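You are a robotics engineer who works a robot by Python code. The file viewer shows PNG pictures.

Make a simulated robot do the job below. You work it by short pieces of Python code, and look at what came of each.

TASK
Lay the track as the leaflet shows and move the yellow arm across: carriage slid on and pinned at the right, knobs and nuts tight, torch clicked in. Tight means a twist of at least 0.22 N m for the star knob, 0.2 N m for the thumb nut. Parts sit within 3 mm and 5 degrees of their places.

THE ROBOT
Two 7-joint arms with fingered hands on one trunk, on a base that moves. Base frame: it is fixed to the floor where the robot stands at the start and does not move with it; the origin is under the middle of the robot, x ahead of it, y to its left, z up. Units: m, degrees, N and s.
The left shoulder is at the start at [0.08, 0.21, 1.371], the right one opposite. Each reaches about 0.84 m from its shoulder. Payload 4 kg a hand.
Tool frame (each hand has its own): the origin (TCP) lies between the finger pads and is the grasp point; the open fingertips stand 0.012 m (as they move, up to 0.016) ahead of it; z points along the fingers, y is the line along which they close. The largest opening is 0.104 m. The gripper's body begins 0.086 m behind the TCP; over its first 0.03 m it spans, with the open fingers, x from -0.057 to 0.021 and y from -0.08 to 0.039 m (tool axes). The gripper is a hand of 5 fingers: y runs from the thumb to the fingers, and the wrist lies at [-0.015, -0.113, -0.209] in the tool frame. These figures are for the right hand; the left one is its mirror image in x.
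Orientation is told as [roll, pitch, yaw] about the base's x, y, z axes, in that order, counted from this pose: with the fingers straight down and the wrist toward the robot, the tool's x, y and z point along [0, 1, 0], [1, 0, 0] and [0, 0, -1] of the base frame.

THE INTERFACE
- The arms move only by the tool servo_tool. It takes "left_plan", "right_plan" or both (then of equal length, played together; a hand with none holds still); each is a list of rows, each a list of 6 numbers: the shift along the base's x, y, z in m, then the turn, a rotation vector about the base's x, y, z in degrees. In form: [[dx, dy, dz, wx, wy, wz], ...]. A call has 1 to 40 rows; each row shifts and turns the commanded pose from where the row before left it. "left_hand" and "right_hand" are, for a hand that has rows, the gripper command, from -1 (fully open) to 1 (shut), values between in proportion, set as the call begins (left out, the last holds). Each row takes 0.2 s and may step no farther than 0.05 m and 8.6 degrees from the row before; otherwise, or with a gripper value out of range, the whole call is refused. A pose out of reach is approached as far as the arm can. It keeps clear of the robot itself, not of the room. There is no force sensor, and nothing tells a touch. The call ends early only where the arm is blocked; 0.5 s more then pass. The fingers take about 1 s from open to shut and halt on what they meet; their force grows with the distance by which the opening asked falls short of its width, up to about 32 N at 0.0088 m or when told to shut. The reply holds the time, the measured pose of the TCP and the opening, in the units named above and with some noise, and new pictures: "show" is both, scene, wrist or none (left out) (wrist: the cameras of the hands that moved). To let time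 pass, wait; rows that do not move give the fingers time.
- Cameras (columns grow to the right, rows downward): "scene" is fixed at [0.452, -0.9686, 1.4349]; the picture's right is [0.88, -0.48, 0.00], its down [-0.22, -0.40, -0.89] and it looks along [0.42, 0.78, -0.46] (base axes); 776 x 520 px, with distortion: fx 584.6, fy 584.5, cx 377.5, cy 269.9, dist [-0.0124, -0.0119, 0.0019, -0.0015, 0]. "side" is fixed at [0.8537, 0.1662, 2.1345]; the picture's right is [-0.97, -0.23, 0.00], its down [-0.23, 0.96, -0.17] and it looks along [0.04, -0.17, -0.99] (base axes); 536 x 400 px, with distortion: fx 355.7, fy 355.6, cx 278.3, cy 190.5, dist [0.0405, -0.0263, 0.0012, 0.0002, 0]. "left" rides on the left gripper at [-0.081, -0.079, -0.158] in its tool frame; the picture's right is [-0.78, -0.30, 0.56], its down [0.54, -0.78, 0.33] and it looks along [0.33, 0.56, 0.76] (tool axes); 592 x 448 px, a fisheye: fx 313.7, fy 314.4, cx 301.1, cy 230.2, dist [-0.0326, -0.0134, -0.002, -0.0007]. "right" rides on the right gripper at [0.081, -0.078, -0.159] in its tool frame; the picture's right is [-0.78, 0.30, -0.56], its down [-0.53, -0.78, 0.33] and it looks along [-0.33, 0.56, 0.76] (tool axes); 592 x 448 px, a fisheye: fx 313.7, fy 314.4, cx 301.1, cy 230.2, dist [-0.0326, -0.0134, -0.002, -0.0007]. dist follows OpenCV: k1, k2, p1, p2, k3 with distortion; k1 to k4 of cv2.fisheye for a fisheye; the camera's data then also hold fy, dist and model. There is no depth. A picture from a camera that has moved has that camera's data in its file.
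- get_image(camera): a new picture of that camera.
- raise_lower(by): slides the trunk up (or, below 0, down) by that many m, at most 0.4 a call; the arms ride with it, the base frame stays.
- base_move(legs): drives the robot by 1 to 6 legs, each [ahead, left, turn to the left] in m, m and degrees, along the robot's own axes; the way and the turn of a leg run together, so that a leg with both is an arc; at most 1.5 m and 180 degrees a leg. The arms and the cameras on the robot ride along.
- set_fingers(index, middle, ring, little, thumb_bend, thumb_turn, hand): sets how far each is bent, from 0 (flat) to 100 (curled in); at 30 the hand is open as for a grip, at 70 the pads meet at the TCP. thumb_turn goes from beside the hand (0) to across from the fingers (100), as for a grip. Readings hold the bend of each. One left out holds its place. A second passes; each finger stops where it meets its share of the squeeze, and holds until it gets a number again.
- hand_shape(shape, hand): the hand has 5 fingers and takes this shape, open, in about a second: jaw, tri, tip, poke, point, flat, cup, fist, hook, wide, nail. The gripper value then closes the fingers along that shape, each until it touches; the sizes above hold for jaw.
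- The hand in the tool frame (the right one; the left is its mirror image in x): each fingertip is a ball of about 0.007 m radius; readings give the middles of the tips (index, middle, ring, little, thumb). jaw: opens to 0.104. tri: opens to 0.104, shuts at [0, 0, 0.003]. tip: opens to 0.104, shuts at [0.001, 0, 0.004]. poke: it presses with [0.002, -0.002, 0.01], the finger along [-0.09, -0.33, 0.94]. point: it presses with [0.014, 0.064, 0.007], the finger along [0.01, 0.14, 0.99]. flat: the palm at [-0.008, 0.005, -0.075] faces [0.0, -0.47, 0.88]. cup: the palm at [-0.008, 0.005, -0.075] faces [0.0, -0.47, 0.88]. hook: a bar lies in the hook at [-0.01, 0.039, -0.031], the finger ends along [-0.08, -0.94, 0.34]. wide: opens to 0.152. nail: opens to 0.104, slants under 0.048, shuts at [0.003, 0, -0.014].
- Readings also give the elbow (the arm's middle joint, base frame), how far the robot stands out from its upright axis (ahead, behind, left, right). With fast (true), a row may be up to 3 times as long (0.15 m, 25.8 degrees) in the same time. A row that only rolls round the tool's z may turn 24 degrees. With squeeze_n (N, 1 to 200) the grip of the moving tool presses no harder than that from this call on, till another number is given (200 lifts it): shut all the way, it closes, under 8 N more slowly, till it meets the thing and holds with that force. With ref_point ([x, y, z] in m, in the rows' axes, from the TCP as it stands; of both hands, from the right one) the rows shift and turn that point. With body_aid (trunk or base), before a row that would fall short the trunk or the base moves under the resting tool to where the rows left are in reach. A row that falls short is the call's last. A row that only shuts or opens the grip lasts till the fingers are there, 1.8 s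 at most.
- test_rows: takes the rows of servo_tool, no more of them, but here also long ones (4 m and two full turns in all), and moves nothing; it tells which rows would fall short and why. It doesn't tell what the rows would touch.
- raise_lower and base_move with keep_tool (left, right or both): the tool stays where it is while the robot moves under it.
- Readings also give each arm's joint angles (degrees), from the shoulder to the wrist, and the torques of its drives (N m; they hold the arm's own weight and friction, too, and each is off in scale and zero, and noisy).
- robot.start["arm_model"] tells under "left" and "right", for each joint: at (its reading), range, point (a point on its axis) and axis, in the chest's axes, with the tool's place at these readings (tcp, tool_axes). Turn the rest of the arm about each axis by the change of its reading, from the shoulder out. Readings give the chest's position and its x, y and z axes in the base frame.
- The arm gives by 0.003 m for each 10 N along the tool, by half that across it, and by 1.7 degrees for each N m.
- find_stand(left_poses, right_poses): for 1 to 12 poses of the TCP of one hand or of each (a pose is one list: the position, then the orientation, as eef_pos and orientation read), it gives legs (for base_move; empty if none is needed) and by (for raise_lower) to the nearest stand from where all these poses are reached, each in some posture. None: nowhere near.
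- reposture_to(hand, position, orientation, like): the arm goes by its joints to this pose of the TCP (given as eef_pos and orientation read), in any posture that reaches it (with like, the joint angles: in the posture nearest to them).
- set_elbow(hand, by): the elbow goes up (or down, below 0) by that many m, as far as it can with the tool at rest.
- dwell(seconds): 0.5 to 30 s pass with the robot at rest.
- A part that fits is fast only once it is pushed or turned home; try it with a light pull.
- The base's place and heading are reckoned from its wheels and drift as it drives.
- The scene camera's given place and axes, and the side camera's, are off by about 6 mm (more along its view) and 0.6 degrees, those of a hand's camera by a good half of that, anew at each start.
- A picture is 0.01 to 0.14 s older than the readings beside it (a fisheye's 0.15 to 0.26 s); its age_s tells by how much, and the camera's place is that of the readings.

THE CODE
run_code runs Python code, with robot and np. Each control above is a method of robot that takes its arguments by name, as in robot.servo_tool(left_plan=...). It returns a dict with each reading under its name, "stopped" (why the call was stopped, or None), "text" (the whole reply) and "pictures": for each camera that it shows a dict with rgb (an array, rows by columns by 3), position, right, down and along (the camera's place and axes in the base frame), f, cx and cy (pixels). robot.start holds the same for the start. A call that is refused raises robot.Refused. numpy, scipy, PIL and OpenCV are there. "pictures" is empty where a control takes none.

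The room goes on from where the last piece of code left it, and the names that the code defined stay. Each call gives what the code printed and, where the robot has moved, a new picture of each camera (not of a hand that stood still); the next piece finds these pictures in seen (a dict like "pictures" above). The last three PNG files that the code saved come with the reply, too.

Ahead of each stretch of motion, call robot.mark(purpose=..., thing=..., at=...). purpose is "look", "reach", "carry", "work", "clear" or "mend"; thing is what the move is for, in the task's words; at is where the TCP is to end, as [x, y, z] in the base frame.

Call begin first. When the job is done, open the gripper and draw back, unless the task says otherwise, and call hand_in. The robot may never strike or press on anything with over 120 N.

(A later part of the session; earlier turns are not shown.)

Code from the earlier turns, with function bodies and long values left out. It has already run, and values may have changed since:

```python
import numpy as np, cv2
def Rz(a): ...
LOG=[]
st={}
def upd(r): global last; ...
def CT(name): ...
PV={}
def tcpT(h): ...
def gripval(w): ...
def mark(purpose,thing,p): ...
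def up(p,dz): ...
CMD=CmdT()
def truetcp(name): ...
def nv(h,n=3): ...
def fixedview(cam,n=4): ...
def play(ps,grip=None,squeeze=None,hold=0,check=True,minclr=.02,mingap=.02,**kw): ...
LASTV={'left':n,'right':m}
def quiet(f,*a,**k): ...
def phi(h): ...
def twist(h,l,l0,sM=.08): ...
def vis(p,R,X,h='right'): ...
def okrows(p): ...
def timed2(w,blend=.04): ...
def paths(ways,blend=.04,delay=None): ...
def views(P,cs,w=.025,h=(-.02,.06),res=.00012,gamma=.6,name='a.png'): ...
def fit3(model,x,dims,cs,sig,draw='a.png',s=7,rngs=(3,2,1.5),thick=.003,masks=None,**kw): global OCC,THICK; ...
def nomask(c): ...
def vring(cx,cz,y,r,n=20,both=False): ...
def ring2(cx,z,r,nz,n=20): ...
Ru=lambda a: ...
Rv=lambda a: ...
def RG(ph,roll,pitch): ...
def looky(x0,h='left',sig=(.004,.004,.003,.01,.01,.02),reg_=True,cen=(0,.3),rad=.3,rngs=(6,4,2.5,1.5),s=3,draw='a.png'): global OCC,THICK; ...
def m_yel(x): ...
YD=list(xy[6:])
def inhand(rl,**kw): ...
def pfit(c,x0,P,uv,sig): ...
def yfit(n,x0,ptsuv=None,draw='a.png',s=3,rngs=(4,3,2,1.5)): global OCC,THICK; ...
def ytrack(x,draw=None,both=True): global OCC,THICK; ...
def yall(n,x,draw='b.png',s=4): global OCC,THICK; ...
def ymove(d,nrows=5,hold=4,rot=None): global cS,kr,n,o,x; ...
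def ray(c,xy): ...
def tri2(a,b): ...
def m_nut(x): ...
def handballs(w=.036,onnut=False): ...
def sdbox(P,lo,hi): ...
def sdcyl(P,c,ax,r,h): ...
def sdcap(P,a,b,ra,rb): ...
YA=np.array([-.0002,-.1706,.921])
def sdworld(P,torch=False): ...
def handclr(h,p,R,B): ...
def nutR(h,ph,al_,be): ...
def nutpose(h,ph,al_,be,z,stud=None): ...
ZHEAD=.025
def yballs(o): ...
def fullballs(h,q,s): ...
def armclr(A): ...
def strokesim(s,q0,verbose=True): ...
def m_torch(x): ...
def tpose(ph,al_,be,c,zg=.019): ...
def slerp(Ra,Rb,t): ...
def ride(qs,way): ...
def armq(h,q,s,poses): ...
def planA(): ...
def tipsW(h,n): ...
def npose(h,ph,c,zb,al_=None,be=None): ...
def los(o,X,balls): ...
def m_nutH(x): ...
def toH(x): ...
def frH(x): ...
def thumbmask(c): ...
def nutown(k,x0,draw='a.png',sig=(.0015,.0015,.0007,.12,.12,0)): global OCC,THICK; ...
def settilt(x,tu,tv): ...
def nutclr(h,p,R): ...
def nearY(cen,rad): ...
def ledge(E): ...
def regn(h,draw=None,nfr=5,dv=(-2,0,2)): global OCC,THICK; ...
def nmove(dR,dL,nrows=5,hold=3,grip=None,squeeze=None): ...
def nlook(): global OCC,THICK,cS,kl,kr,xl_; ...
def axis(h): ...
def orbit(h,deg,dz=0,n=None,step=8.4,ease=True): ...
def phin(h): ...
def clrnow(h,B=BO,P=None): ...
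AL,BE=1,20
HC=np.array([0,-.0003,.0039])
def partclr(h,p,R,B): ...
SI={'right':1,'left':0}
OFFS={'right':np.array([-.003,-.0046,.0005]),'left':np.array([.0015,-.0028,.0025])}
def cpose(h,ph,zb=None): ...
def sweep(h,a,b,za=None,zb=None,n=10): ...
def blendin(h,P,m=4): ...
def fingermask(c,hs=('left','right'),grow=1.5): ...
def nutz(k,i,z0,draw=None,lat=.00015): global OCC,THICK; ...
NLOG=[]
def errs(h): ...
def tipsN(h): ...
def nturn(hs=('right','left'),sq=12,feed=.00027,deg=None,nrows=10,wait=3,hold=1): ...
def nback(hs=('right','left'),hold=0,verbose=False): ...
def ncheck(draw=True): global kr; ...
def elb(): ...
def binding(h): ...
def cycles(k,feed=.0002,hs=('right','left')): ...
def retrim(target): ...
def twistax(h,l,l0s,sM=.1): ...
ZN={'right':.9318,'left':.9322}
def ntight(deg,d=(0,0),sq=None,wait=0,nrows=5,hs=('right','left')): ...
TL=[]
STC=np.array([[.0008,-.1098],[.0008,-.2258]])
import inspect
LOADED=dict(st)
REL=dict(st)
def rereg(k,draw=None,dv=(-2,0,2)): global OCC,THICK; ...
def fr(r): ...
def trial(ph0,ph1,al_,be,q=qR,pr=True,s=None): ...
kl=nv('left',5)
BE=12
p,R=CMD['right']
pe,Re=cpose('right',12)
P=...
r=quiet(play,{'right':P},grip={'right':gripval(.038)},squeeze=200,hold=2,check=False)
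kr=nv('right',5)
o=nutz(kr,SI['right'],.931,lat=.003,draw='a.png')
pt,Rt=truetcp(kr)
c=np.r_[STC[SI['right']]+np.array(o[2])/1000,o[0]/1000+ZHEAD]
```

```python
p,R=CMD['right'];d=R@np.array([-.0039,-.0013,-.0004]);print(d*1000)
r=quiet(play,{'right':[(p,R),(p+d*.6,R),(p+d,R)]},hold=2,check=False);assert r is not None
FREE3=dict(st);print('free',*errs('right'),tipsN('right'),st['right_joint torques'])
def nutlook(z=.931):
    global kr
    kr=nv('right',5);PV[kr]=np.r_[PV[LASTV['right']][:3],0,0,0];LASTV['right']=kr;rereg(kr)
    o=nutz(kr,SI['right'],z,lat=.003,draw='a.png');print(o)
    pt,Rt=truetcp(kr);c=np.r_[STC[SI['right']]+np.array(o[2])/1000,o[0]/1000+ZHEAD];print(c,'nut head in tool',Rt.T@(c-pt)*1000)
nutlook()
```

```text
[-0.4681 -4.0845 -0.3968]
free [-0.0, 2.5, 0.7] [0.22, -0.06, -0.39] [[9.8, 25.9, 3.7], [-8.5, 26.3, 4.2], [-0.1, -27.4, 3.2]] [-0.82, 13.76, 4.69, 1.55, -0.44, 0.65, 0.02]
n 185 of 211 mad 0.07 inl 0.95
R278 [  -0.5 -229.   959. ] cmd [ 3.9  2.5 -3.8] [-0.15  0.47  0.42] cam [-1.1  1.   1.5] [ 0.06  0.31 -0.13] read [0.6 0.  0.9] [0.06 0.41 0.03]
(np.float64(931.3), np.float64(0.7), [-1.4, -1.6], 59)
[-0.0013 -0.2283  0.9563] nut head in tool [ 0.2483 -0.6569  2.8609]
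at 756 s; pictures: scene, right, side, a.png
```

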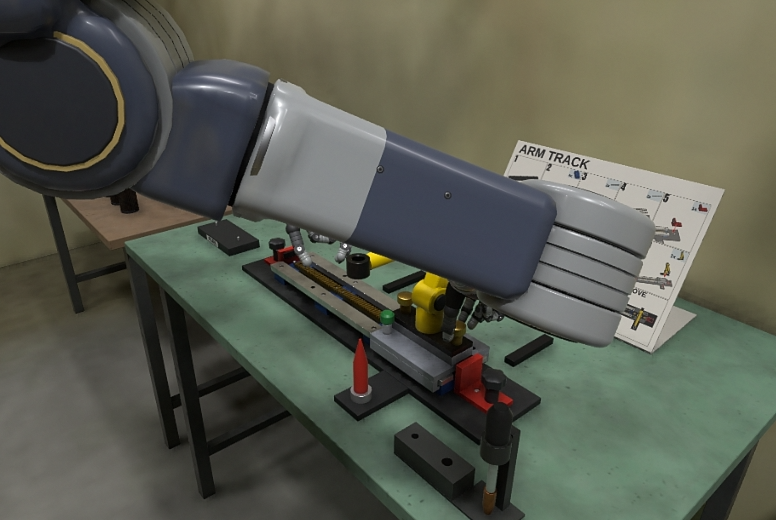

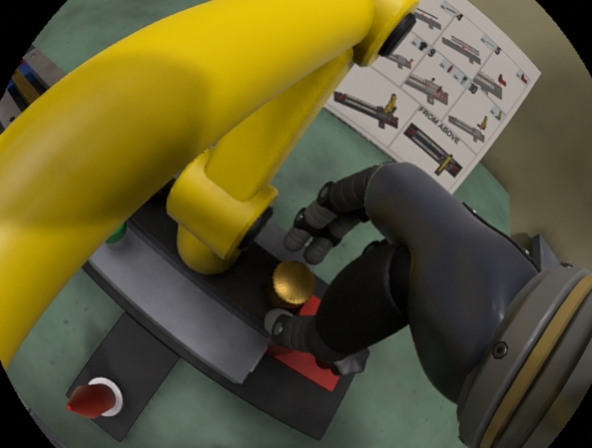

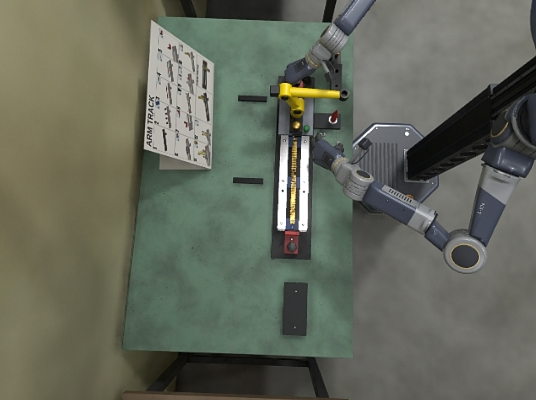

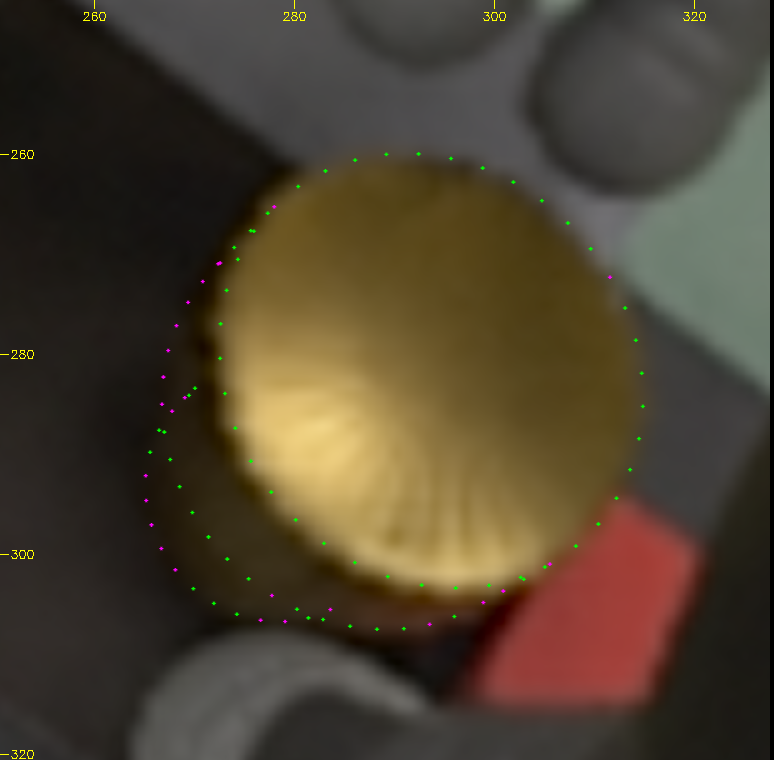

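```python
mark('work','thumb nut',tcpT('right')[0])
ntight(12,sq=27,wait=3,nrows=4,hs=('right',))
twist('right',st,FREE3);twistax('right',st,[FREE3]);print(st['right_width'],st['right_bend'])
```

```text
r 0 [-0.3, 0.4, -0.4] [-0.1, -0.2, -0.19] [[9.1, 14.5, 4.4], [-11.1, 10.1, 1.7], [-0.3, -18.6, 1.9]] [-1.76, 13.7, 5.47, 2.89, -0.68, 1.46, 0.2]
right F,M tool [-3.22 -1.51  0.68  0.05  0.01 -0.03] sd [0.51 0.95 1.18 0.08 0.08 0.07] res [ 0.6 -0.9 -1.2  1.4 -1.7 -0.   0.5  0.6  0.1]
right F [-1.6 -3.  -1.3] M [0.02 0.05 0.04] about stud 0.04 +- 0.1 r [-1.4 -4.3] res [ 0.4 -0.7 -0.9  1.1 -1.3 -0.1  0.4  0.2  0.5]
0.0164 [65.0, 70.0, 100.0, 100.0, 59.0, 100.0]
at 759 s; pictures: scene, right, side
```

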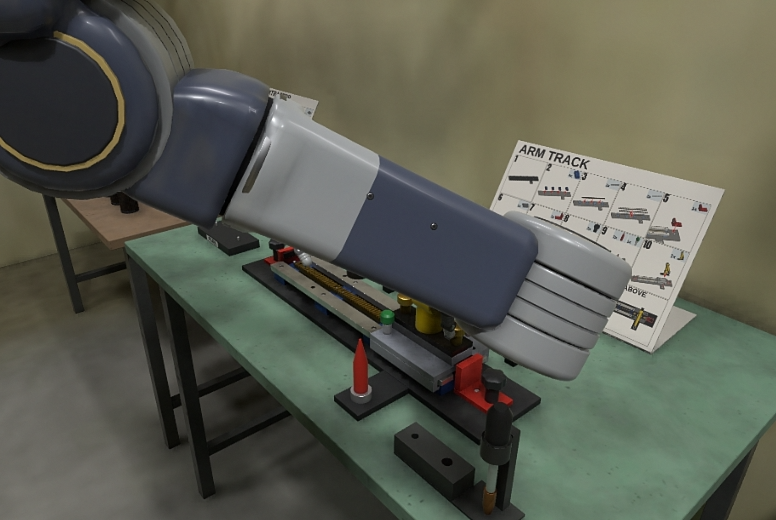

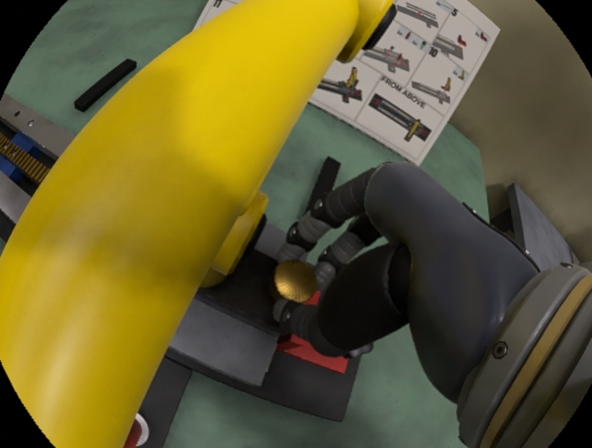

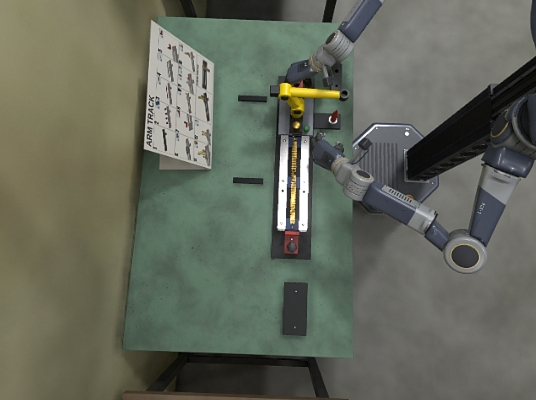

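```python
ntight(12,nrows=4,hs=('right',))
twist('right',st,FREE3);twist('right',st,REL);print(st['right_width'],st['right_bend'])
```

```text
r -12 [-0.3, -0.5, -0.4] [-0.06, -0.29, -0.29] [[12.8, 11.6, 3.5], [-11.0, 9.6, 2.8], [-1.8, -19.1, 1.6]] [-1.94, 13.19, 5.77, 3.01, -0.98, 1.37, 0.29]
right F,M tool [-3.82 -1.3   1.23  0.09  0.02 -0.12] sd [0.57 0.82 1.15 0.08 0.08 0.07] res [-0.1 -2.9 -1.   1.7 -2.7 -0.9  0.6  1.2  0.3]
right F,M tool [-5.25 -4.87 -2.7  -0.06  0.01 -0.12] sd [0.57 0.82 1.15 0.08 0.08 0.07] res [-1.2  1.8  1.2 -1.4  1.7 -0.1 -0.5 -0.7  0.2]
0.0144 [66.0, 69.0, 100.0, 100.0, 59.0, 100.0]
at 761 s; pictures: scene, right, side
```

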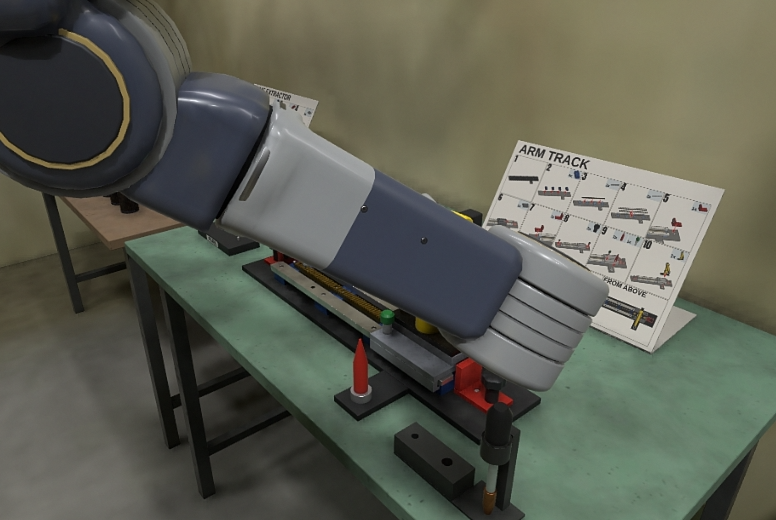

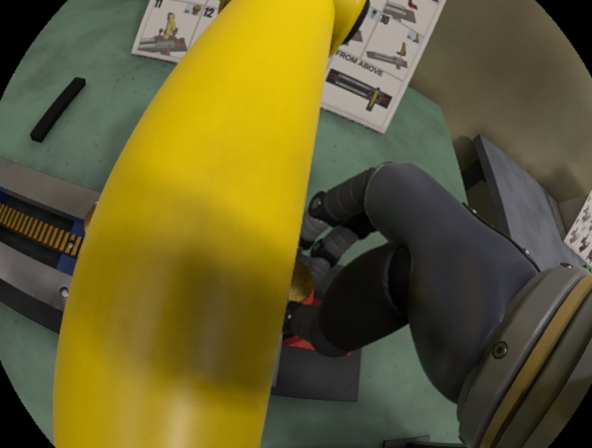

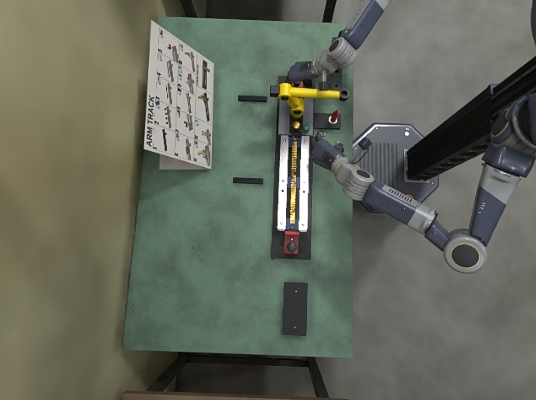

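```python
for i in range(3):
    upd(robot.dwell(seconds=.5));print(st['t'],*errs('right'),tipsN('right'),st['right_joint torques'],st['right_bend'])
    twist('right',st,REL);
kl=nv('left',5);PV[kl]=PV[LASTV['left']].copy();LASTV['left']=kl
views(np.array([0,-.228,.93]),[CT(kl)],w=.04,h=(-.02,.06),res=.00014)
fixedview
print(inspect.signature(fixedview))
```

```text
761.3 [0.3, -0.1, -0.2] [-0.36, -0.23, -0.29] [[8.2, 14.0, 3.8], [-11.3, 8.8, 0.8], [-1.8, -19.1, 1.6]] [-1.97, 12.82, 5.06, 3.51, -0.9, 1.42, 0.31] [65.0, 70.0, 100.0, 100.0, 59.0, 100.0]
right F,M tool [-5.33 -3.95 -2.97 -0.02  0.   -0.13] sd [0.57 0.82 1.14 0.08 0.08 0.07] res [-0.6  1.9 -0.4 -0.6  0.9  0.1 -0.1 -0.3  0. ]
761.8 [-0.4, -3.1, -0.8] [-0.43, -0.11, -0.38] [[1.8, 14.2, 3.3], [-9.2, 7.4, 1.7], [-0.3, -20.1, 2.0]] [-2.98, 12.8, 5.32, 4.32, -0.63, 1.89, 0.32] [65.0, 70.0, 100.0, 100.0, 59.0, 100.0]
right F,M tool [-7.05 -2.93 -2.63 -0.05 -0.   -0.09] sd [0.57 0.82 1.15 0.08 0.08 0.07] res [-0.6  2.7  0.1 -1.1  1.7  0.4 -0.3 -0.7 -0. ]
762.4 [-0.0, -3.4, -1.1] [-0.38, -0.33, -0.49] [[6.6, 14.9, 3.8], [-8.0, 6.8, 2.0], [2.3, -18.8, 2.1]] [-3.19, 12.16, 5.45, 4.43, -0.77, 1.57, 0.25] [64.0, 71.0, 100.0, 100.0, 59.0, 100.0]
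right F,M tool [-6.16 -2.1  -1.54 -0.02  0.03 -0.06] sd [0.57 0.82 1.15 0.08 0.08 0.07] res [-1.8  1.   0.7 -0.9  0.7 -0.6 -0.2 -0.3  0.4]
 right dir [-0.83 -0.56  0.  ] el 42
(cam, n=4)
at 762 s; pictures: scene, side, a.png
```

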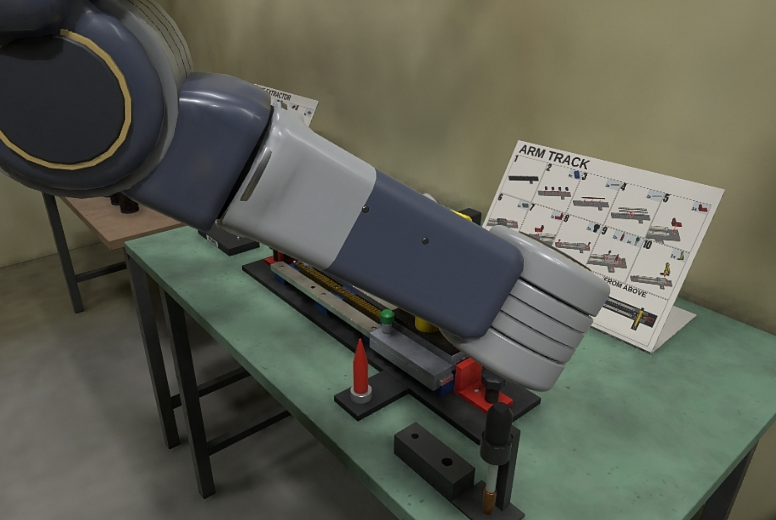

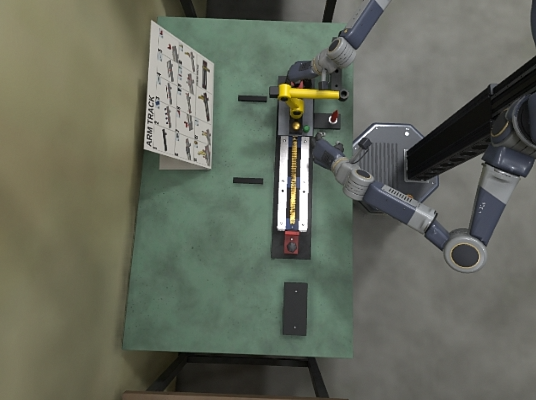

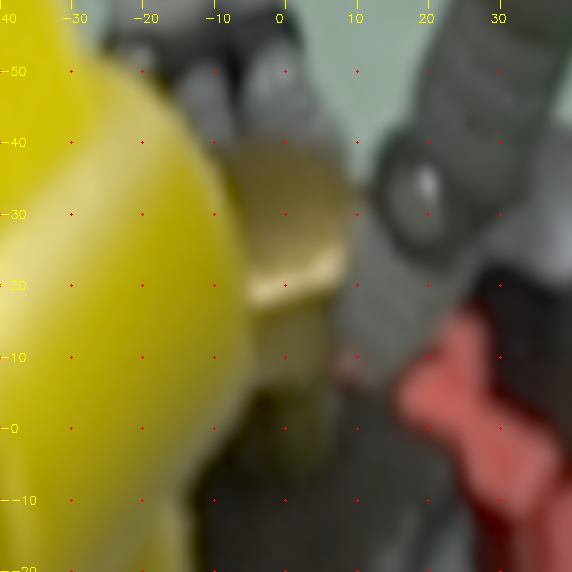

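```python
for kind,turn,l in NLOG[-12:]:
    print(kind,{k[0]:round(v) for k,v in turn.items()},l['t'])
    for h in('right','left'): print('    ',h[0],l[h+'_orientation'],l[h+'_eef_pos'],np.round(np.array(l[h+'_fingertips'])[[0,1,4]]*1000,1).tolist(),l[h+'_joint torques'])
for l in TL[:3]:
    for h in('right','left'): print(' TL ',h[0],l[h+'_orientation'],l[h+'_eef_pos'],np.round(np.array(l[h+'_fingertips'])[[0,1,4]]*1000,1).tolist(),l[h+'_joint torques'])
```

```text
back {'r': 1195, 'l': 1195} 689.5
     r [20.0, 0.9, 45.8] [0.9125, -0.3903, 0.9611] [[8.3, 25.3, 3.3], [-8.1, 24.0, 4.3], [0.1, -26.0, 2.8]] [-0.48, 14.08, 4.57, 1.86, 0.16, 0.61, 0.05]
     l [-19.9, 0.8, 53.2] [0.8905, -0.2721, 0.9644] [[-7.8, 24.9, 4.7], [9.5, 24.8, 4.1], [0.3, -26.7, 3.4]] [-0.39, 9.43, 2.66, 4.5, -0.9, 0.29, -0.02]
turn {'r': 1274, 'l': 1274} 693.0
     r [20.2, 0.9, -33.8] [0.9116, -0.3899, 0.9613] [[9.6, 14.7, 5.3], [-7.9, 15.1, 3.2], [-0.8, -18.8, 2.4]] [-1.42, 12.47, 4.2, 3.92, -1.19, 0.44, 0.16]
     l [-20.1, 0.6, -26.1] [0.8923, -0.2731, 0.9614] [[-9.1, 15.1, 4.4], [10.5, 14.7, 3.7], [0.5, -19.4, 3.0]] [1.12, 13.84, 5.25, 2.64, 0.04, 1.34, -0.21]
back {'r': 1274, 'l': 1274} 696.8
     r [20.0, 0.7, 45.2] [0.914, -0.3879, 0.9621] [[8.3, 24.8, 4.6], [-8.1, 25.0, 4.3], [0.2, -24.6, 3.2]] [-0.24, 14.79, 4.21, 1.73, 0.16, 0.73, 0.04]
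     l [-19.9, 0.8, 53.4] [0.8903, -0.273, 0.9634] [[-8.9, 25.6, 4.8], [8.7, 24.5, 4.2], [-0.1, -25.3, 3.5]] [0.4, 9.92, 2.43, 4.27, -0.76, 0.33, -0.12]
turn {'r': 1353, 'l': 1353} 701.1
     r [20.1, 1.0, -33.5] [0.911, -0.3901, 0.9617] [[8.9, 15.3, 3.4], [-9.4, 15.2, 4.0], [-0.3, -19.1, 3.5]] [-1.12, 12.34, 3.32, 3.76, -0.77, 0.7, 0.04]
     l [-19.8, 0.6, -25.6] [0.8912, -0.273, 0.9621] [[-8.4, 16.6, 3.9], [8.9, 15.9, 3.9], [-1.3, -19.2, 3.0]] [1.04, 13.34, 4.98, 2.23, 0.14, 1.2, -0.17]
back {'r': 1353, 'l': 1353} 705.4
     r [20.0, 1.1, 45.6] [0.913, -0.3892, 0.9608] [[9.3, 24.8, 3.5], [-9.0, 24.7, 4.8], [0.4, -25.9, 2.7]] [-0.55, 14.79, 4.41, 1.59, 0.2, 0.67, 0.05]
     l [-20.2, 0.9, 53.3] [0.8902, -0.2729, 0.9628] [[-8.6, 23.4, 4.3], [8.9, 24.3, 3.7], [-0.5, -25.3, 3.7]] [0.36, 9.77, 2.76, 4.19, -0.83, 0.31, -0.11]
turn {'r': 1432, 'l': 1432} 709.4
     r [20.0, 1.0, -33.6] [0.9121, -0.3899, 0.962] [[9.2, 15.0, 3.4], [-8.9, 15.5, 4.2], [-0.2, -18.3, 2.8]] [-0.9, 12.15, 3.02, 2.96, -0.77, 0.35, 0.0]
     l [-19.7, 0.7, -25.7] [0.8919, -0.2716, 0.9617] [[-9.2, 16.1, 3.2], [8.4, 16.1, 3.7], [-1.3, -18.2, 3.5]] [0.91, 12.51, 4.9, 1.58, 0.03, 1.14, -0.2]
back {'r': 1432, 'l': 1432} 713.3
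     r [19.9, 0.8, 45.3] [0.9136, -0.3878, 0.9619] [[9.3, 24.0, 4.0], [-8.8, 24.8, 3.8], [0.3, -26.3, 3.2]] [-0.21, 14.46, 4.23, 1.84, 0.13, 0.76, 0.04]
     l [-19.8, 0.6, 53.2] [0.8898, -0.2726, 0.9615] [[-8.7, 24.0, 4.2], [9.0, 24.1, 2.6], [0.2, -25.1, 3.7]] [0.13, 11.09, 3.13, 4.25, -0.78, 0.34, -0.1]
turn {'r': 1511, 'l': 1511} 717.6
     r [19.8, 0.7, -33.5] [0.9122, -0.3911, 0.9611] [[6.9, 15.6, 4.0], [-9.8, 13.5, 4.1], [0.8, -20.2, 3.2]] [-1.52, 12.79, 3.71, 3.93, -0.91, 0.68, 0.05]
     l [-20.0, 1.0, -25.8] [0.8913, -0.2731, 0.9611] [[-9.5, 17.1, 3.7], [9.0, 16.5, 3.8], [-1.0, -20.1, 3.4]] [0.6, 12.32, 5.08, 3.49, 0.34, 0.92, -0.08]
back {'r': 1511, 'l': 1511} 722.0
     r [20.0, 0.9, 45.4] [0.9132, -0.3886, 0.9605] [[8.7, 24.2, 4.1], [-8.8, 24.8, 3.8], [0.3, -26.2, 2.6]] [-0.47, 14.54, 4.2, 1.66, 0.19, 0.67, 0.04]
     l [-19.9, 0.8, 53.1] [0.8905, -0.274, 0.9602] [[-9.3, 24.3, 4.3], [9.0, 25.0, 4.2], [0.2, -25.9, 3.0]] [-0.09, 9.8, 3.02, 3.72, -0.91, 0.36, -0.08]
turn {'r': 1590, 'l': 1590} 726.8
     r [20.0, 0.7, -33.2] [0.9126, -0.3889, 0.9623] [[9.0, 14.7, 4.6], [-9.0, 14.2, 3.9], [-1.8, -20.3, 2.3]] [-1.48, 11.03, 3.15, 4.12, -0.46, 0.35, 0.05]
     l [-20.0, 1.0, -25.8] [0.893, -0.274, 0.96] [[-9.7, 14.8, 4.0], [9.0, 16.1, 2.7], [-0.9, -18.6, 3.1]] [0.15, 13.34, 5.13, 3.2, 0.42, 0.81, -0.09]
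back {'r': 1590, 'l': 1590} 730.5
     r [20.1, 0.7, 45.5] [0.9129, -0.3885, 0.9607] [[8.5, 23.8, 4.0], [-9.8, 24.9, 5.0], [0.4, -25.1, 2.3]] [-0.33, 15.19, 4.27, 1.6, 0.18, 0.61, 0.04]
     l [-19.9, 0.6, 53.4] [0.8902, -0.2738, 0.9619] [[-9.4, 25.4, 4.8], [9.0, 23.4, 3.5], [-0.1, -26.1, 3.5]] [0.77, 10.27, 3.53, 3.96, -0.77, 0.19, -0.09]
turn {'r': 1669, 'l': 1669} 734.7
     r [20.0, 0.6, -34.0] [0.9098, -0.3944, 0.9612] [[7.9, 15.0, 4.9], [-9.3, 9.7, 1.9], [-3.1, -17.8, 2.3]] [-1.84, 13.25, 4.25, 3.26, -1.22, 1.07, 0.3]
     l [-20.1, 0.8, -26.2] [0.8891, -0.2783, 0.9598] [[-7.9, 10.9, 3.1], [7.8, 18.2, 3.9], [-2.0, -13.8, 3.1]] [4.01, 16.76, 6.67, -1.09, -0.83, 1.94, -0.47]
 TL  r [20.1, 1.0, 9.9] [0.9116, -0.3893, 0.9602] [[8.4, 15.2, 4.3], [-7.8, 14.5, 3.2], [-1.4, -18.6, 2.3]] [0.62, 13.14, 4.56, 1.75, -0.54, 0.21, 0.16]
 TL  l [-19.5, 0.6, 20.5] [0.8912, -0.2721, 0.9612] [[-9.0, 15.4, 3.7], [10.4, 13.3, 2.7], [-2.0, -18.5, 2.8]] [-1.37, 8.99, 3.84, 4.52, -0.06, 1.0, -0.05]
 TL  r [19.8, 1.0, -2.4] [0.9109, -0.3938, 0.9586] [[9.7, 14.7, 3.9], [-11.2, 10.3, 1.9], [-0.6, -17.9, 2.0]] [-0.92, 12.08, 5.43, 3.69, -0.88, 1.24, 0.37]
 TL  l [-19.6, 0.8, 9.3] [0.8934, -0.2728, 0.961] [[-8.9, 13.5, 3.6], [10.4, 13.3, 2.7], [-2.2, -18.0, 3.1]] [-2.13, 9.34, 4.05, 4.88, 0.27, 1.73, -0.17]
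 TL  r [19.7, 1.0, -9.1] [0.9104, -0.3938, 0.9588] [[9.0, 15.1, 3.6], [-9.0, 9.9, 3.0], [-2.7, -17.4, 1.3]] [-1.76, 12.74, 5.27, 3.42, -0.88, 1.36, 0.43]
 TL  l [-19.6, 0.6, 2.1] [0.8939, -0.2723, 0.9607] [[-8.9, 13.5, 3.6], [9.0, 14.1, 2.6], [-2.2, -18.0, 3.1]] [-3.17, 10.01, 4.61, 5.25, 0.38, 2.03, -0.23]
at 762 s; pictures: none, as the robot has not moved
```

```python
turns=[l for k,t,l in NLOG if k=='turn'];backs=[l for k,t,l in NLOG if k=='back']
for h in('right','left'):
    print(h,'free strokes sd',np.std([l[h+'_joint torques'] for l in turns[-9:-1]],0).round(2),'mean',np.mean([l[h+'_joint torques'] for l in turns[-9:-1]],0).round(2))
    ref=dict(turns[-2]);ref[h+'_joint torques']=np.mean([l[h+'_joint torques'] for l in turns[-9:-1]],0)
    Jt=twist(h,turns[-1],ref);print(Jt.round(3))
Jt=twist('right',LOADED,REL);print(Jt.round(3))
Jt=twist('left',LOADED,REL);print(Jt.round(3))
```

```text
right free strokes sd [0.26 0.81 0.55 0.59 0.29 0.22 0.07] mean [-1.19 12.26  3.65  3.44 -0.92  0.42  0.07]
right F,M tool [-3.86 -1.44 -2.6   0.01  0.01 -0.13] sd [0.61 0.59 1.1  0.08 0.08 0.06] res [-0.7  0.4 -0.2 -0.3 -0.  -0.2  0.   0.1  0.1]
[[-0.232  0.437 -0.089 -0.339  0.012  0.941]
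 [ 0.28   0.388 -0.32  -0.873  0.368 -0.319]
 [ 0.201  0.172 -0.18   0.036  0.702  0.711]
 [ 0.227 -0.336 -0.151  0.486  0.61  -0.626]
 [-0.096 -0.173  0.101  0.861 -0.21   0.463]
 [ 0.209 -0.104  0.041  0.46   0.709 -0.534]
 [ 0.035  0.012 -0.009  0.     0.602  0.799]]
left free strokes sd [0.47 0.76 0.43 0.77 0.17 0.22 0.06] mean [ 0.9  12.77  4.86  2.78  0.2   0.97 -0.14]
left F,M tool [-7.65 -1.69  3.7  -0.03  0.04 -0.15] sd [0.45 0.86 0.9  0.08 0.08 0.07] res [-1.4  0.4  0.9 -2.5  1.3 -0.8 -0.4 -0.3  0.5]
[[ 0.454 -0.154 -0.165 -0.344 -0.011 -0.939]
 [ 0.252  0.158 -0.443 -0.364  0.923  0.122]
 [-0.021  0.256 -0.352 -0.921 -0.338 -0.191]
 [-0.458  0.035 -0.044 -0.111 -0.24   0.964]
 [-0.172  0.031 -0.029 -0.128 -0.959 -0.253]
 [ 0.048  0.207 -0.109 -0.979  0.163 -0.123]
 [-0.035  0.012 -0.009 -0.    -0.602 -0.799]]
right F,M tool [-5.78 -4.21 -4.   -0.02  0.01 -0.28] sd [0.59 0.82 1.21 0.08 0.08 0.06] res [-0.5  1.6 -0.1 -0.4  0.8  0.1 -0.1 -0.3  0.1]
[[-0.384  0.292 -0.143 -0.339  0.016  0.94 ]
 [ 0.009  0.402 -0.344 -0.91  -0.258 -0.324]
 [ 0.18   0.258 -0.268 -0.394  0.78   0.486]
 [ 0.352 -0.294 -0.114  0.256  0.601 -0.757]
 [ 0.003 -0.162  0.088  0.813  0.29   0.505]
 [ 0.234 -0.028 -0.002  0.089  0.795 -0.599]
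 [ 0.035  0.012 -0.009  0.     0.602  0.799]]
left F,M tool [ 5.67 -0.38 -2.77 -0.01  0.01 -0.37] sd [0.45 1.07 1.19 0.08 0.08 0.07] res [-0.2  1.2 -0.5 -0.6  0.8  0.3 -0.1 -0.2  0.2]
[[ 0.471  0.088 -0.168 -0.334 -0.009 -0.942]
 [ 0.172  0.303 -0.384 -0.685  0.69   0.236]
 [-0.118  0.291 -0.331 -0.727 -0.623 -0.289]
 [-0.455 -0.177 -0.061  0.072 -0.488  0.87 ]
 [-0.105 -0.092  0.043  0.474 -0.75  -0.46 ]
 [-0.195  0.11  -0.074 -0.562 -0.661  0.498]
 [-0.035  0.012 -0.009 -0.    -0.602 -0.799]]
at 762 s; pictures: none, as the robot has not moved
```

```python
print(len(LOG),type(LOG[0]))
rows=[]
for i,l in enumerate(LOG):
    l=l if isinstance(l,dict) else l[-1]
    for h in('right','left'):
        p=np.array(l[h+'_eef_pos'])
        if abs(p[0]-.91)<.03 and p[2]<.925 and (abs(p[1]+.47)<.03 or abs(p[1]-.14)<.04) and l[h+'_width']<.036 and l[h+'_shape']=='tri':
            rows.append((i,l['t'],h[0],l[h+'_orientation'],(p*1000).round(1).tolist(),np.round(np.array(l[h+'_fingertips'])[[0,1,4],:2]*1000,1).tolist(),l[h+'_joint torques']))
print(len(rows))
for hh in 'rl':
    for r in [r for r in rows if r[2]==hh][-9:]: print(*r)
```

```text
304 <class 'dict'>
15
179 426.2 r [0.0, 0.1, -91.3] [921.2, -458.4, 913.1] [[9.5, 21.1], [-9.4, 21.2], [0.5, -22.5]] [-1.88, 11.35, 0.95, 4.09, 0.1, -0.36, -0.1]
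185 443.6 r [-0.6, -0.2, 98.7] [920.7, -460.4, 910.3] [[9.0, 20.0], [-9.0, 20.1], [-0.7, -22.0]] [-0.84, 12.12, 2.22, 3.32, 0.77, -0.74, 0.22]
186 445.5 r [-0.4, -0.3, 51.3] [920.5, -460.6, 910.5] [[9.1, 21.0], [-10.1, 21.5], [0.3, -21.2]] [-0.85, 9.56, 3.04, 5.11, 0.68, 0.34, 0.1]
187 447.6 r [-0.4, 0.0, 3.8] [919.9, -461.0, 910.1] [[9.1, 21.0], [-10.1, 21.5], [-0.2, -21.1]] [-0.93, 5.6, 1.66, 5.94, -0.02, 0.51, 0.1]
188 449.5 r [-0.2, -0.3, -43.9] [919.9, -459.3, 910.8] [[9.1, 21.0], [-10.1, 21.5], [-0.2, -21.1]] [-2.26, 8.05, 0.77, 5.46, -0.27, 0.21, 0.08]
189 451.6 r [-0.4, -0.1, -91.5] [920.2, -459.4, 910.7] [[9.1, 21.0], [-9.9, 21.2], [-0.2, -21.1]] [-1.14, 11.3, 1.08, 3.9, -0.27, -1.08, -0.11]
194 466.0 r [-0.6, -0.2, -3.8] [919.2, -459.7, 910.5] [[9.4, 21.1], [-9.0, 21.9], [-0.1, -21.7]] [0.2, 7.39, 2.4, 5.55, -0.79, 0.37, 0.04]
195 468.2 r [-0.4, 0.0, -43.4] [919.5, -459.7, 910.3] [[9.4, 21.1], [-10.0, 20.9], [1.9, -22.3]] [-0.81, 8.95, 1.71, 5.72, -0.88, 0.2, 0.2]
196 470.7 r [-0.3, -0.2, -66.9] [922.9, -458.6, 909.2] [[9.6, 18.4], [-8.8, 22.7], [-4.1, -21.1]] [0.67, 9.8, 1.97, 3.92, -0.96, -1.65, 0.21]
at 762 s; pictures: none, as the robot has not moved
```

```python
for i in range(192,206):
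    l=LOG[i]
    for h in('right','left'):
        print(i,l['t'],h[0],l[h+'_shape'],l[h+'_orientation'],(np.array(l[h+'_eef_pos'])*1000).round(1).tolist(),np.round(np.array(l[h+'_fingertips'])[[0,1,4],:2]*1000,1).tolist(),l[h+'_joint torques'])
```

```text
192 459.1 r tri [-0.6, 0.1, -1.9] [921.0, -459.1, 910.6] [[8.7, 28.1], [-9.0, 28.3], [-0.3, -29.8]] [-0.82, 6.53, 1.84, 5.48, -0.41, 0.78, 0.09]
192 459.1 l tri [-0.1, -0.3, 56.1] [812.9, 141.2, 911.8] [[-8.8, 21.0], [9.0, 19.2], [-1.1, -22.9]] [-1.03, 6.36, 0.19, 6.24, -0.14, 1.07, -0.17]
193 461.5 r tri [-0.3, 0.2, 56.2] [920.2, -460.9, 911.2] [[8.7, 28.1], [-9.0, 28.3], [-0.3, -29.8]] [-0.57, 10.38, 3.56, 4.24, 0.36, 0.53, 0.06]
193 461.5 l tri [-0.2, -0.3, 40.6] [812.9, 141.2, 911.8] [[-8.8, 21.0], [9.0, 19.2], [-1.8, -22.1]] [-0.99, 5.1, -0.24, 6.5, 0.41, 1.03, -0.35]
194 466.0 r tri [-0.6, -0.2, -3.8] [919.2, -459.7, 910.5] [[9.4, 21.1], [-9.0, 21.9], [-0.1, -21.7]] [0.2, 7.39, 2.4, 5.55, -0.79, 0.37, 0.04]
194 466.0 l tri [-0.2, -0.2, 39.7] [813.2, 139.9, 911.1] [[-7.2, 28.9], [7.8, 29.1], [0.1, -29.2]] [-0.03, 6.58, 0.9, 5.33, -0.36, 0.73, -0.04]
195 468.2 r tri [-0.4, 0.0, -43.4] [919.5, -459.7, 910.3] [[9.4, 21.1], [-10.0, 20.9], [1.9, -22.3]] [-0.81, 8.95, 1.71, 5.72, -0.88, 0.2, 0.2]
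195 468.2 l tri [-0.1, -0.2, 39.7] [813.1, 139.8, 909.9] [[-7.2, 28.9], [7.8, 29.1], [0.1, -29.2]] [0.49, 6.11, 1.19, 5.7, -0.33, 0.8, -0.06]
196 470.7 r tri [-0.3, -0.2, -66.9] [922.9, -458.6, 909.2] [[9.6, 18.4], [-8.8, 22.7], [-4.1, -21.1]] [0.67, 9.8, 1.97, 3.92, -0.96, -1.65, 0.21]
196 470.7 l tri [-0.1, -0.2, 39.7] [813.3, 140.1, 909.7] [[-7.2, 28.9], [7.8, 29.1], [0.1, -29.2]] [0.18, 6.46, 0.71, 5.36, -0.3, 0.82, -0.06]
197 472.4 r tri [-0.4, -0.2, -67.7] [920.7, -459.9, 911.0] [[9.2, 29.2], [-9.7, 28.0], [-0.6, -29.9]] [-0.65, 10.89, 1.5, 4.54, -0.92, -0.14, 0.02]
197 472.4 l tri [-0.2, -0.2, 39.7] [813.6, 138.5, 961.7] [[-7.2, 28.9], [7.8, 29.1], [0.1, -29.2]] [0.25, 6.91, 1.1, 5.4, -0.34, 0.83, -0.04]
198 478.7 r tri [0.3, -0.8, 75.6] [992.8, -635.2, 1130.0] [[9.2, 29.2], [-9.7, 28.0], [-0.6, -29.9]] [-0.61, 17.44, 2.82, 2.8, 0.74, 0.02, 0.0]
198 478.7 l tri [0.2, -0.3, -4.7] [783.2, -538.7, 951.8] [[-7.2, 28.9], [7.8, 29.1], [0.1, -29.2]] [0.17, 15.13, 1.59, 3.5, -0.72, 0.18, -0.09]
199 479.5 r tri [0.3, -0.8, 75.6] [992.8, -635.3, 1129.9] [[9.2, 29.2], [-9.7, 28.0], [-0.6, -29.9]] [-0.49, 17.63, 2.76, 2.97, 0.73, 0.02, 0.02]
199 479.5 l tri [-0.2, 0.1, -4.8] [784.7, -539.3, 930.0] [[-7.2, 28.9], [7.8, 29.1], [0.1, -29.2]] [0.12, 14.98, 1.31, 3.5, -0.79, 0.24, -0.02]
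200 481.2 r tri [0.3, -0.8, 75.6] [992.9, -635.3, 1129.8] [[9.2, 29.2], [-9.7, 28.0], [-0.6, -29.9]] [-0.62, 17.63, 2.79, 3.1, 0.75, 0.01, 0.04]
200 481.2 l tri [-0.2, 0.1, -4.8] [784.6, -539.5, 929.8] [[-9.4, 11.4], [9.1, 12.2], [0.1, -18.3]] [-0.39, 15.08, 1.14, 3.07, -0.69, 0.32, -0.05]
201 483.3 r tri [0.3, -0.8, 75.6] [992.8, -635.4, 1129.9] [[9.2, 29.2], [-9.7, 28.0], [-0.6, -29.9]] [-0.53, 17.5, 2.65, 3.02, 0.74, 0.05, 0.05]
201 483.3 l tri [-0.3, 0.1, -4.8] [784.5, -539.3, 977.4] [[-10.0, 9.5], [9.5, 11.1], [-0.5, -16.6]] [0.48, 15.2, 1.65, 3.9, -0.83, 0.28, -0.1]
202 485.6 r tri [0.3, -0.8, 75.6] [992.6, -635.1, 1130.1] [[9.2, 29.2], [-9.7, 28.0], [-0.6, -29.9]] [-0.79, 17.31, 2.73, 2.9, 0.75, 0.07, -0.03]
202 485.6 l tri [-0.9, 0.4, -12.8] [762.2, -350.9, 943.1] [[-10.0, 9.5], [9.5, 11.1], [-0.5, -16.6]] [-0.31, 7.81, 2.46, 5.22, -0.68, 0.53, 0.01]
203 486.9 r tri [0.3, -0.8, 75.6] [992.7, -635.3, 1129.9] [[9.2, 29.2], [-9.7, 28.0], [-0.6, -29.9]] [-0.58, 17.71, 2.75, 3.03, 0.74, 0.06, 0.03]
203 486.9 l tri [-0.9, 0.4, -12.8] [761.6, -351.5, 925.1] [[-10.0, 9.5], [9.5, 11.1], [-0.5, -16.6]] [0.34, 7.66, 1.87, 5.59, -0.64, 0.5, -0.13]
204 488.0 r tri [0.3, -0.8, 75.6] [992.5, -635.3, 1129.8] [[9.2, 29.2], [-9.7, 28.0], [-0.6, -29.9]] [-0.82, 18.19, 2.69, 3.11, 0.73, 0.03, 0.05]
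204 488.0 l tri [-1.0, 0.3, -12.7] [761.0, -351.2, 922.6] [[-10.0, 9.5], [8.9, 11.0], [-0.7, -16.6]] [0.9, 5.97, 1.39, 3.19, -0.51, -0.01, -0.21]
205 488.9 r tri [0.3, -0.8, 75.6] [992.7, -635.2, 1130.1] [[9.2, 29.2], [-9.7, 28.0], [-0.6, -29.9]] [-0.26, 17.12, 2.8, 3.17, 0.73, 0.02, 0.04]
205 488.9 l tri [-0.9, 0.5, -12.7] [761.2, -350.9, 920.8] [[-10.1, 18.4], [9.2, 19.7], [0.0, -24.2]] [0.46, 6.82, 1.78, 4.92, -0.69, 0.56, -0.04]
at 762 s; pictures: none, as the robot has not moved
```

```python
B=handballs(.038)
print([(ph,)+(lambda c:(round(c[0]*1000),c[1],c[2]))(handclr('right',*npose('right',ph,(-.0013,-.2280),.931,al_=1,be=12),B)) for ph in(24,20,10,-20,-30,-36,-43)])
def arc(deg,n,d=(0,0,0),start=None,dx=0):
    """turn the right hand clockwise by deg about the nut; d table shift, dx shift along the tool's x"""
    p,R=start or CMD['right'];c=p+R@HC;P=[]
    for s in np.linspace(0,1,n+1):
        Q=Rz(np.radians(-deg*s));Rn=Q@R;e=Rn[:,0]*[1,1,0];P.append((c+Q@(p-c)+np.array(d)*s+e/np.linalg.norm(e)*dx*s,Rn))
    return P
p,R=CMD['right'];A=arc(-32,5)
off=[np.zeros(3),np.array([0,-.003,0]),np.array([0,-.003,0])]
P=[(p+o,R) for o in off]+[(a+np.array([0,-.003,0])*max(0,1-i/3),b) for i,(a,b) in enumerate(A)][1:]
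assert okrows(P)
mark('mend','thumb nut',P[-1][0]+OFFS['right'])
r=quiet(play,{'right':P},grip={'right':gripval(.038)},squeeze=200,hold=2,check=False);assert r is not None
FREE4=dict(st);print('free',round(phin('right')),*errs('right'),tipsN('right'),st['right_joint torques'])
nutlook()
```

```text
[(24, 8, 'hub', 'index'), (20, 11, 'hub', 'index'), (10, 16, 'foot', 'middle'), (-20, 15, 'foot', 'middle'), (-30, 15, 'hub', 'thumb'), (-36, 10, 'fore', 'wrist'), (-43, 1, 'fore', 'wrist')]
free 20 [0.2, 1.0, -0.3] [-0.15, -0.16, -0.39] [[7.9, 26.6, 4.2], [-8.8, 26.7, 5.0], [-0.7, -27.3, 3.2]] [-0.99, 13.4, 4.8, 0.72, -0.25, 0.83, 0.01]
n 200 of 229 mad 0.07 inl 0.92
R280 [   0.1 -229.2  959.2] cmd [ 3.5  2.8 -4. ] [0.25 0.29 0.19] cam [1.3 0.2 0.3] [ 0.07  0.19 -0.08] read [ 0.3 -1.2 -0.3] [ 0.1   0.13 -0.19]
(np.float64(931.6), np.float64(0.8), [0.9, 1.3], 57)
[ 0.001  -0.2254  0.9566] nut head in tool [2.6982 2.1855 3.1952]
at 765 s; pictures: scene, right, side, a.png
```

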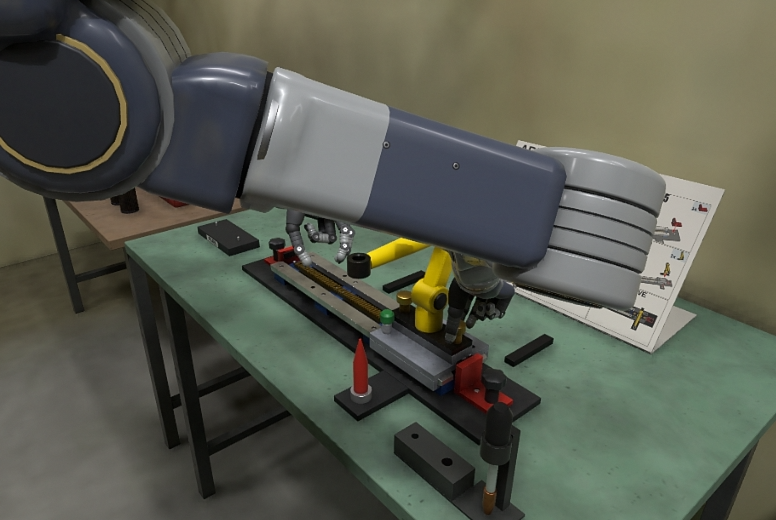

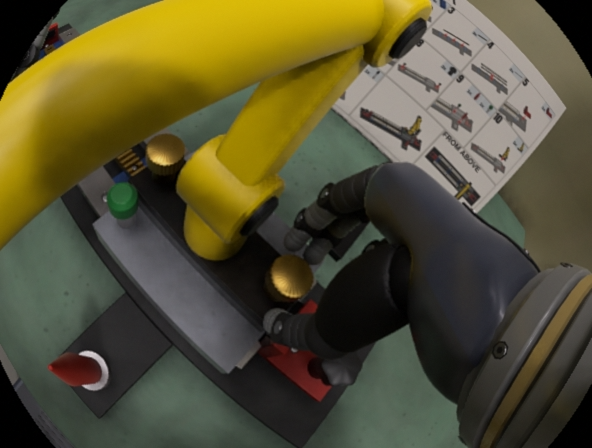

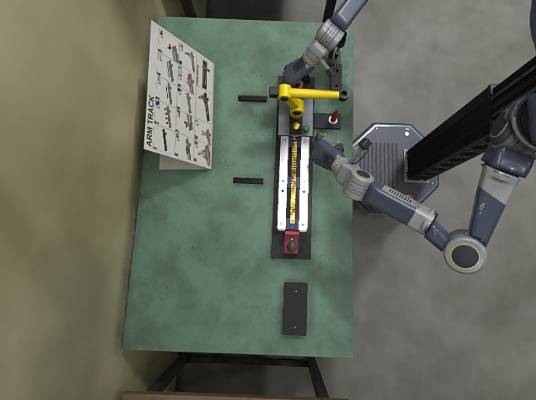

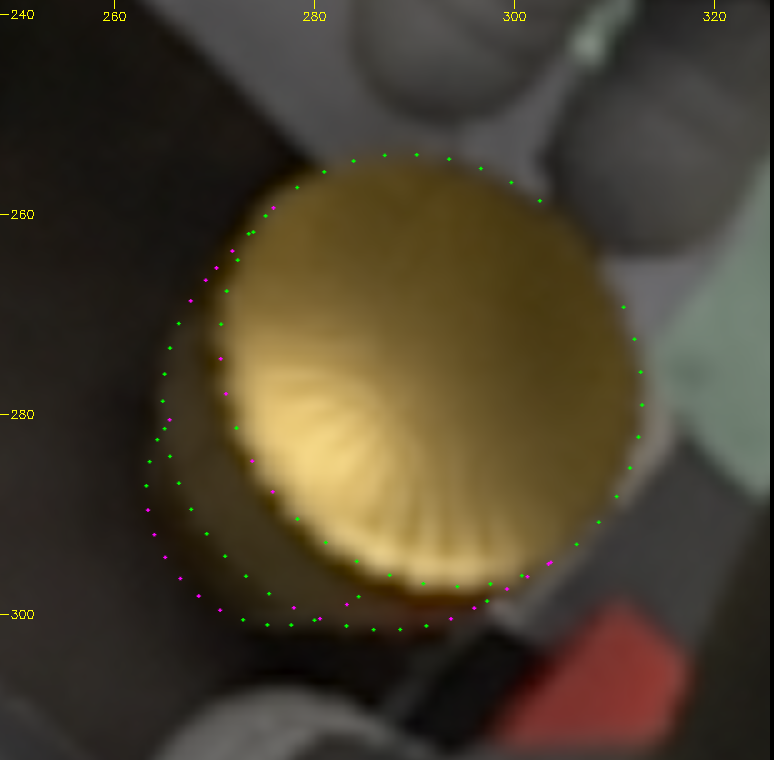

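```python
p,R=CMD['right'];d=R@np.array([.0024,.0024,0]);d[2]=0;print(d*1000)
r=quiet(play,{'right':[(p,R),(p+d*.6,R),(p+d,R)]},hold=1,check=False);assert r is not None
FREE4=dict(st);print('free',round(phin('right')),*errs('right'),tipsN('right'),st['right_joint torques']);nutlook()
def circ(h='right',l=None):
    T=np.array((l or st)[h+'_fingertips'])[[0,1,4],:2]*1000;A=2*(T[1:]-T[0]);c=np.linalg.solve(A,(T[1:]**2).sum(1)-(T[0]**2).sum());v=T-c
    return c.round(1).tolist(),round(np.linalg.norm(v[0]),1),np.degrees(np.arctan2(v[:,0],abs(v[:,1]))).round().tolist()
def rtw(deg,n,dx=0,sq=None,wait=0,d=(0,0,0)):
    P=[CMD['right']]*wait+arc(deg,n,d=d,dx=dx)
    r=quiet(play,{'right':P},grip={'right':1} if sq else None,squeeze=sq,hold=1,check=False);assert r is not None
    TL.append(dict(st));print(round(phin('right')),*errs('right'),tipsN('right'),circ(),st['right_joint torques'])
```

```text
[1.4602 3.0297 0.    ]
free 20 [-0.3, 0.9, -0.5] [-0.22, 0.03, -0.39] [[7.9, 26.6, 4.2], [-8.8, 26.7, 5.0], [-0.7, -27.3, 3.2]] [-0.88, 14.38, 5.08, 1.17, -0.4, 0.69, 0.06]
n 193 of 222 mad 0.1 inl 0.94
R281 [   1.7 -226.2  958.3] cmd [ 3.3  2.9 -3.1] [0.31 0.41 0.21] cam [0.3 0.3 1.8] [ 0.2   0.23 -0.14] read [-0.3 -1.2  0.4] [ 0.09  0.43 -0.18]
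(np.float64(931.3), np.float64(0.7), [0.9, 1.5], 59)
[ 0.001  -0.2252  0.9563] nut head in tool [ 0.8013 -0.2972  2.2152]
at 766 s; pictures: scene, right, side, a.png
```

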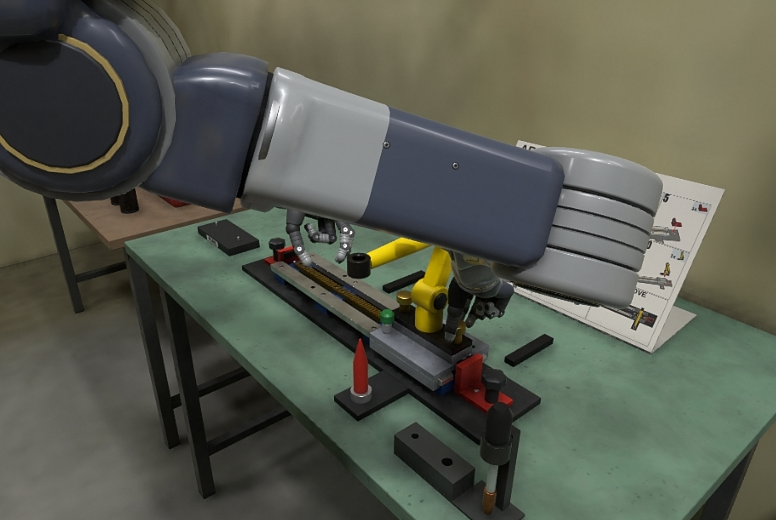

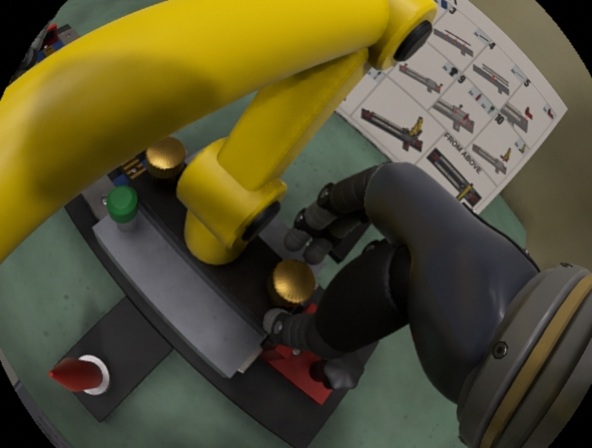

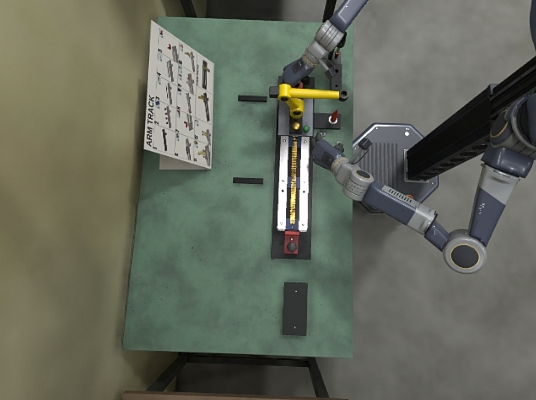

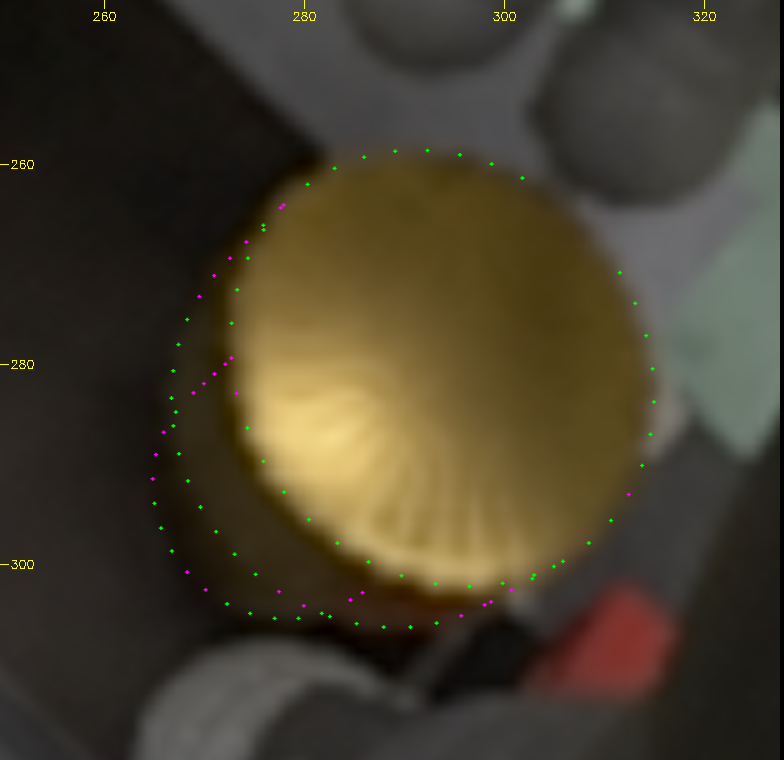

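```python
mark('work','thumb nut',tcpT('right')[0])
p,R=CMD['right'];s0=(up(p,.0008),R)
P=[CMD['right'],s0,s0]+arc(18,5,start=s0,dx=.002)
r=quiet(play,{'right':P},grip={'right':1},squeeze=20,hold=1,check=False);assert r is not None
TL.append(dict(st));print(round(phin('right')),*errs('right'),tipsN('right'),circ(),st['right_joint torques'])
twist('right',st,FREE3);
```

```text
2 [-0.3, 2.1, 0.2] [0.1, -0.1, 0.01] [[9.0, 13.7, 3.8], [-9.2, 15.2, 3.7], [-4.2, -18.5, 2.6]] ([-1.4, -0.9], np.float64(17.9), [35.0, -26.0, -9.0]) [-1.08, 14.3, 5.39, 2.06, -0.64, 1.02, 0.19]
right F,M tool [-1.48 -1.19  1.09  0.03  0.01 -0.11] sd [0.5  0.97 1.2  0.08 0.08 0.07] res [ 0.2 -0.2 -0.8  0.8 -1.  -0.1  0.4  0.4  0.1]
at 768 s; pictures: scene, right, side
```

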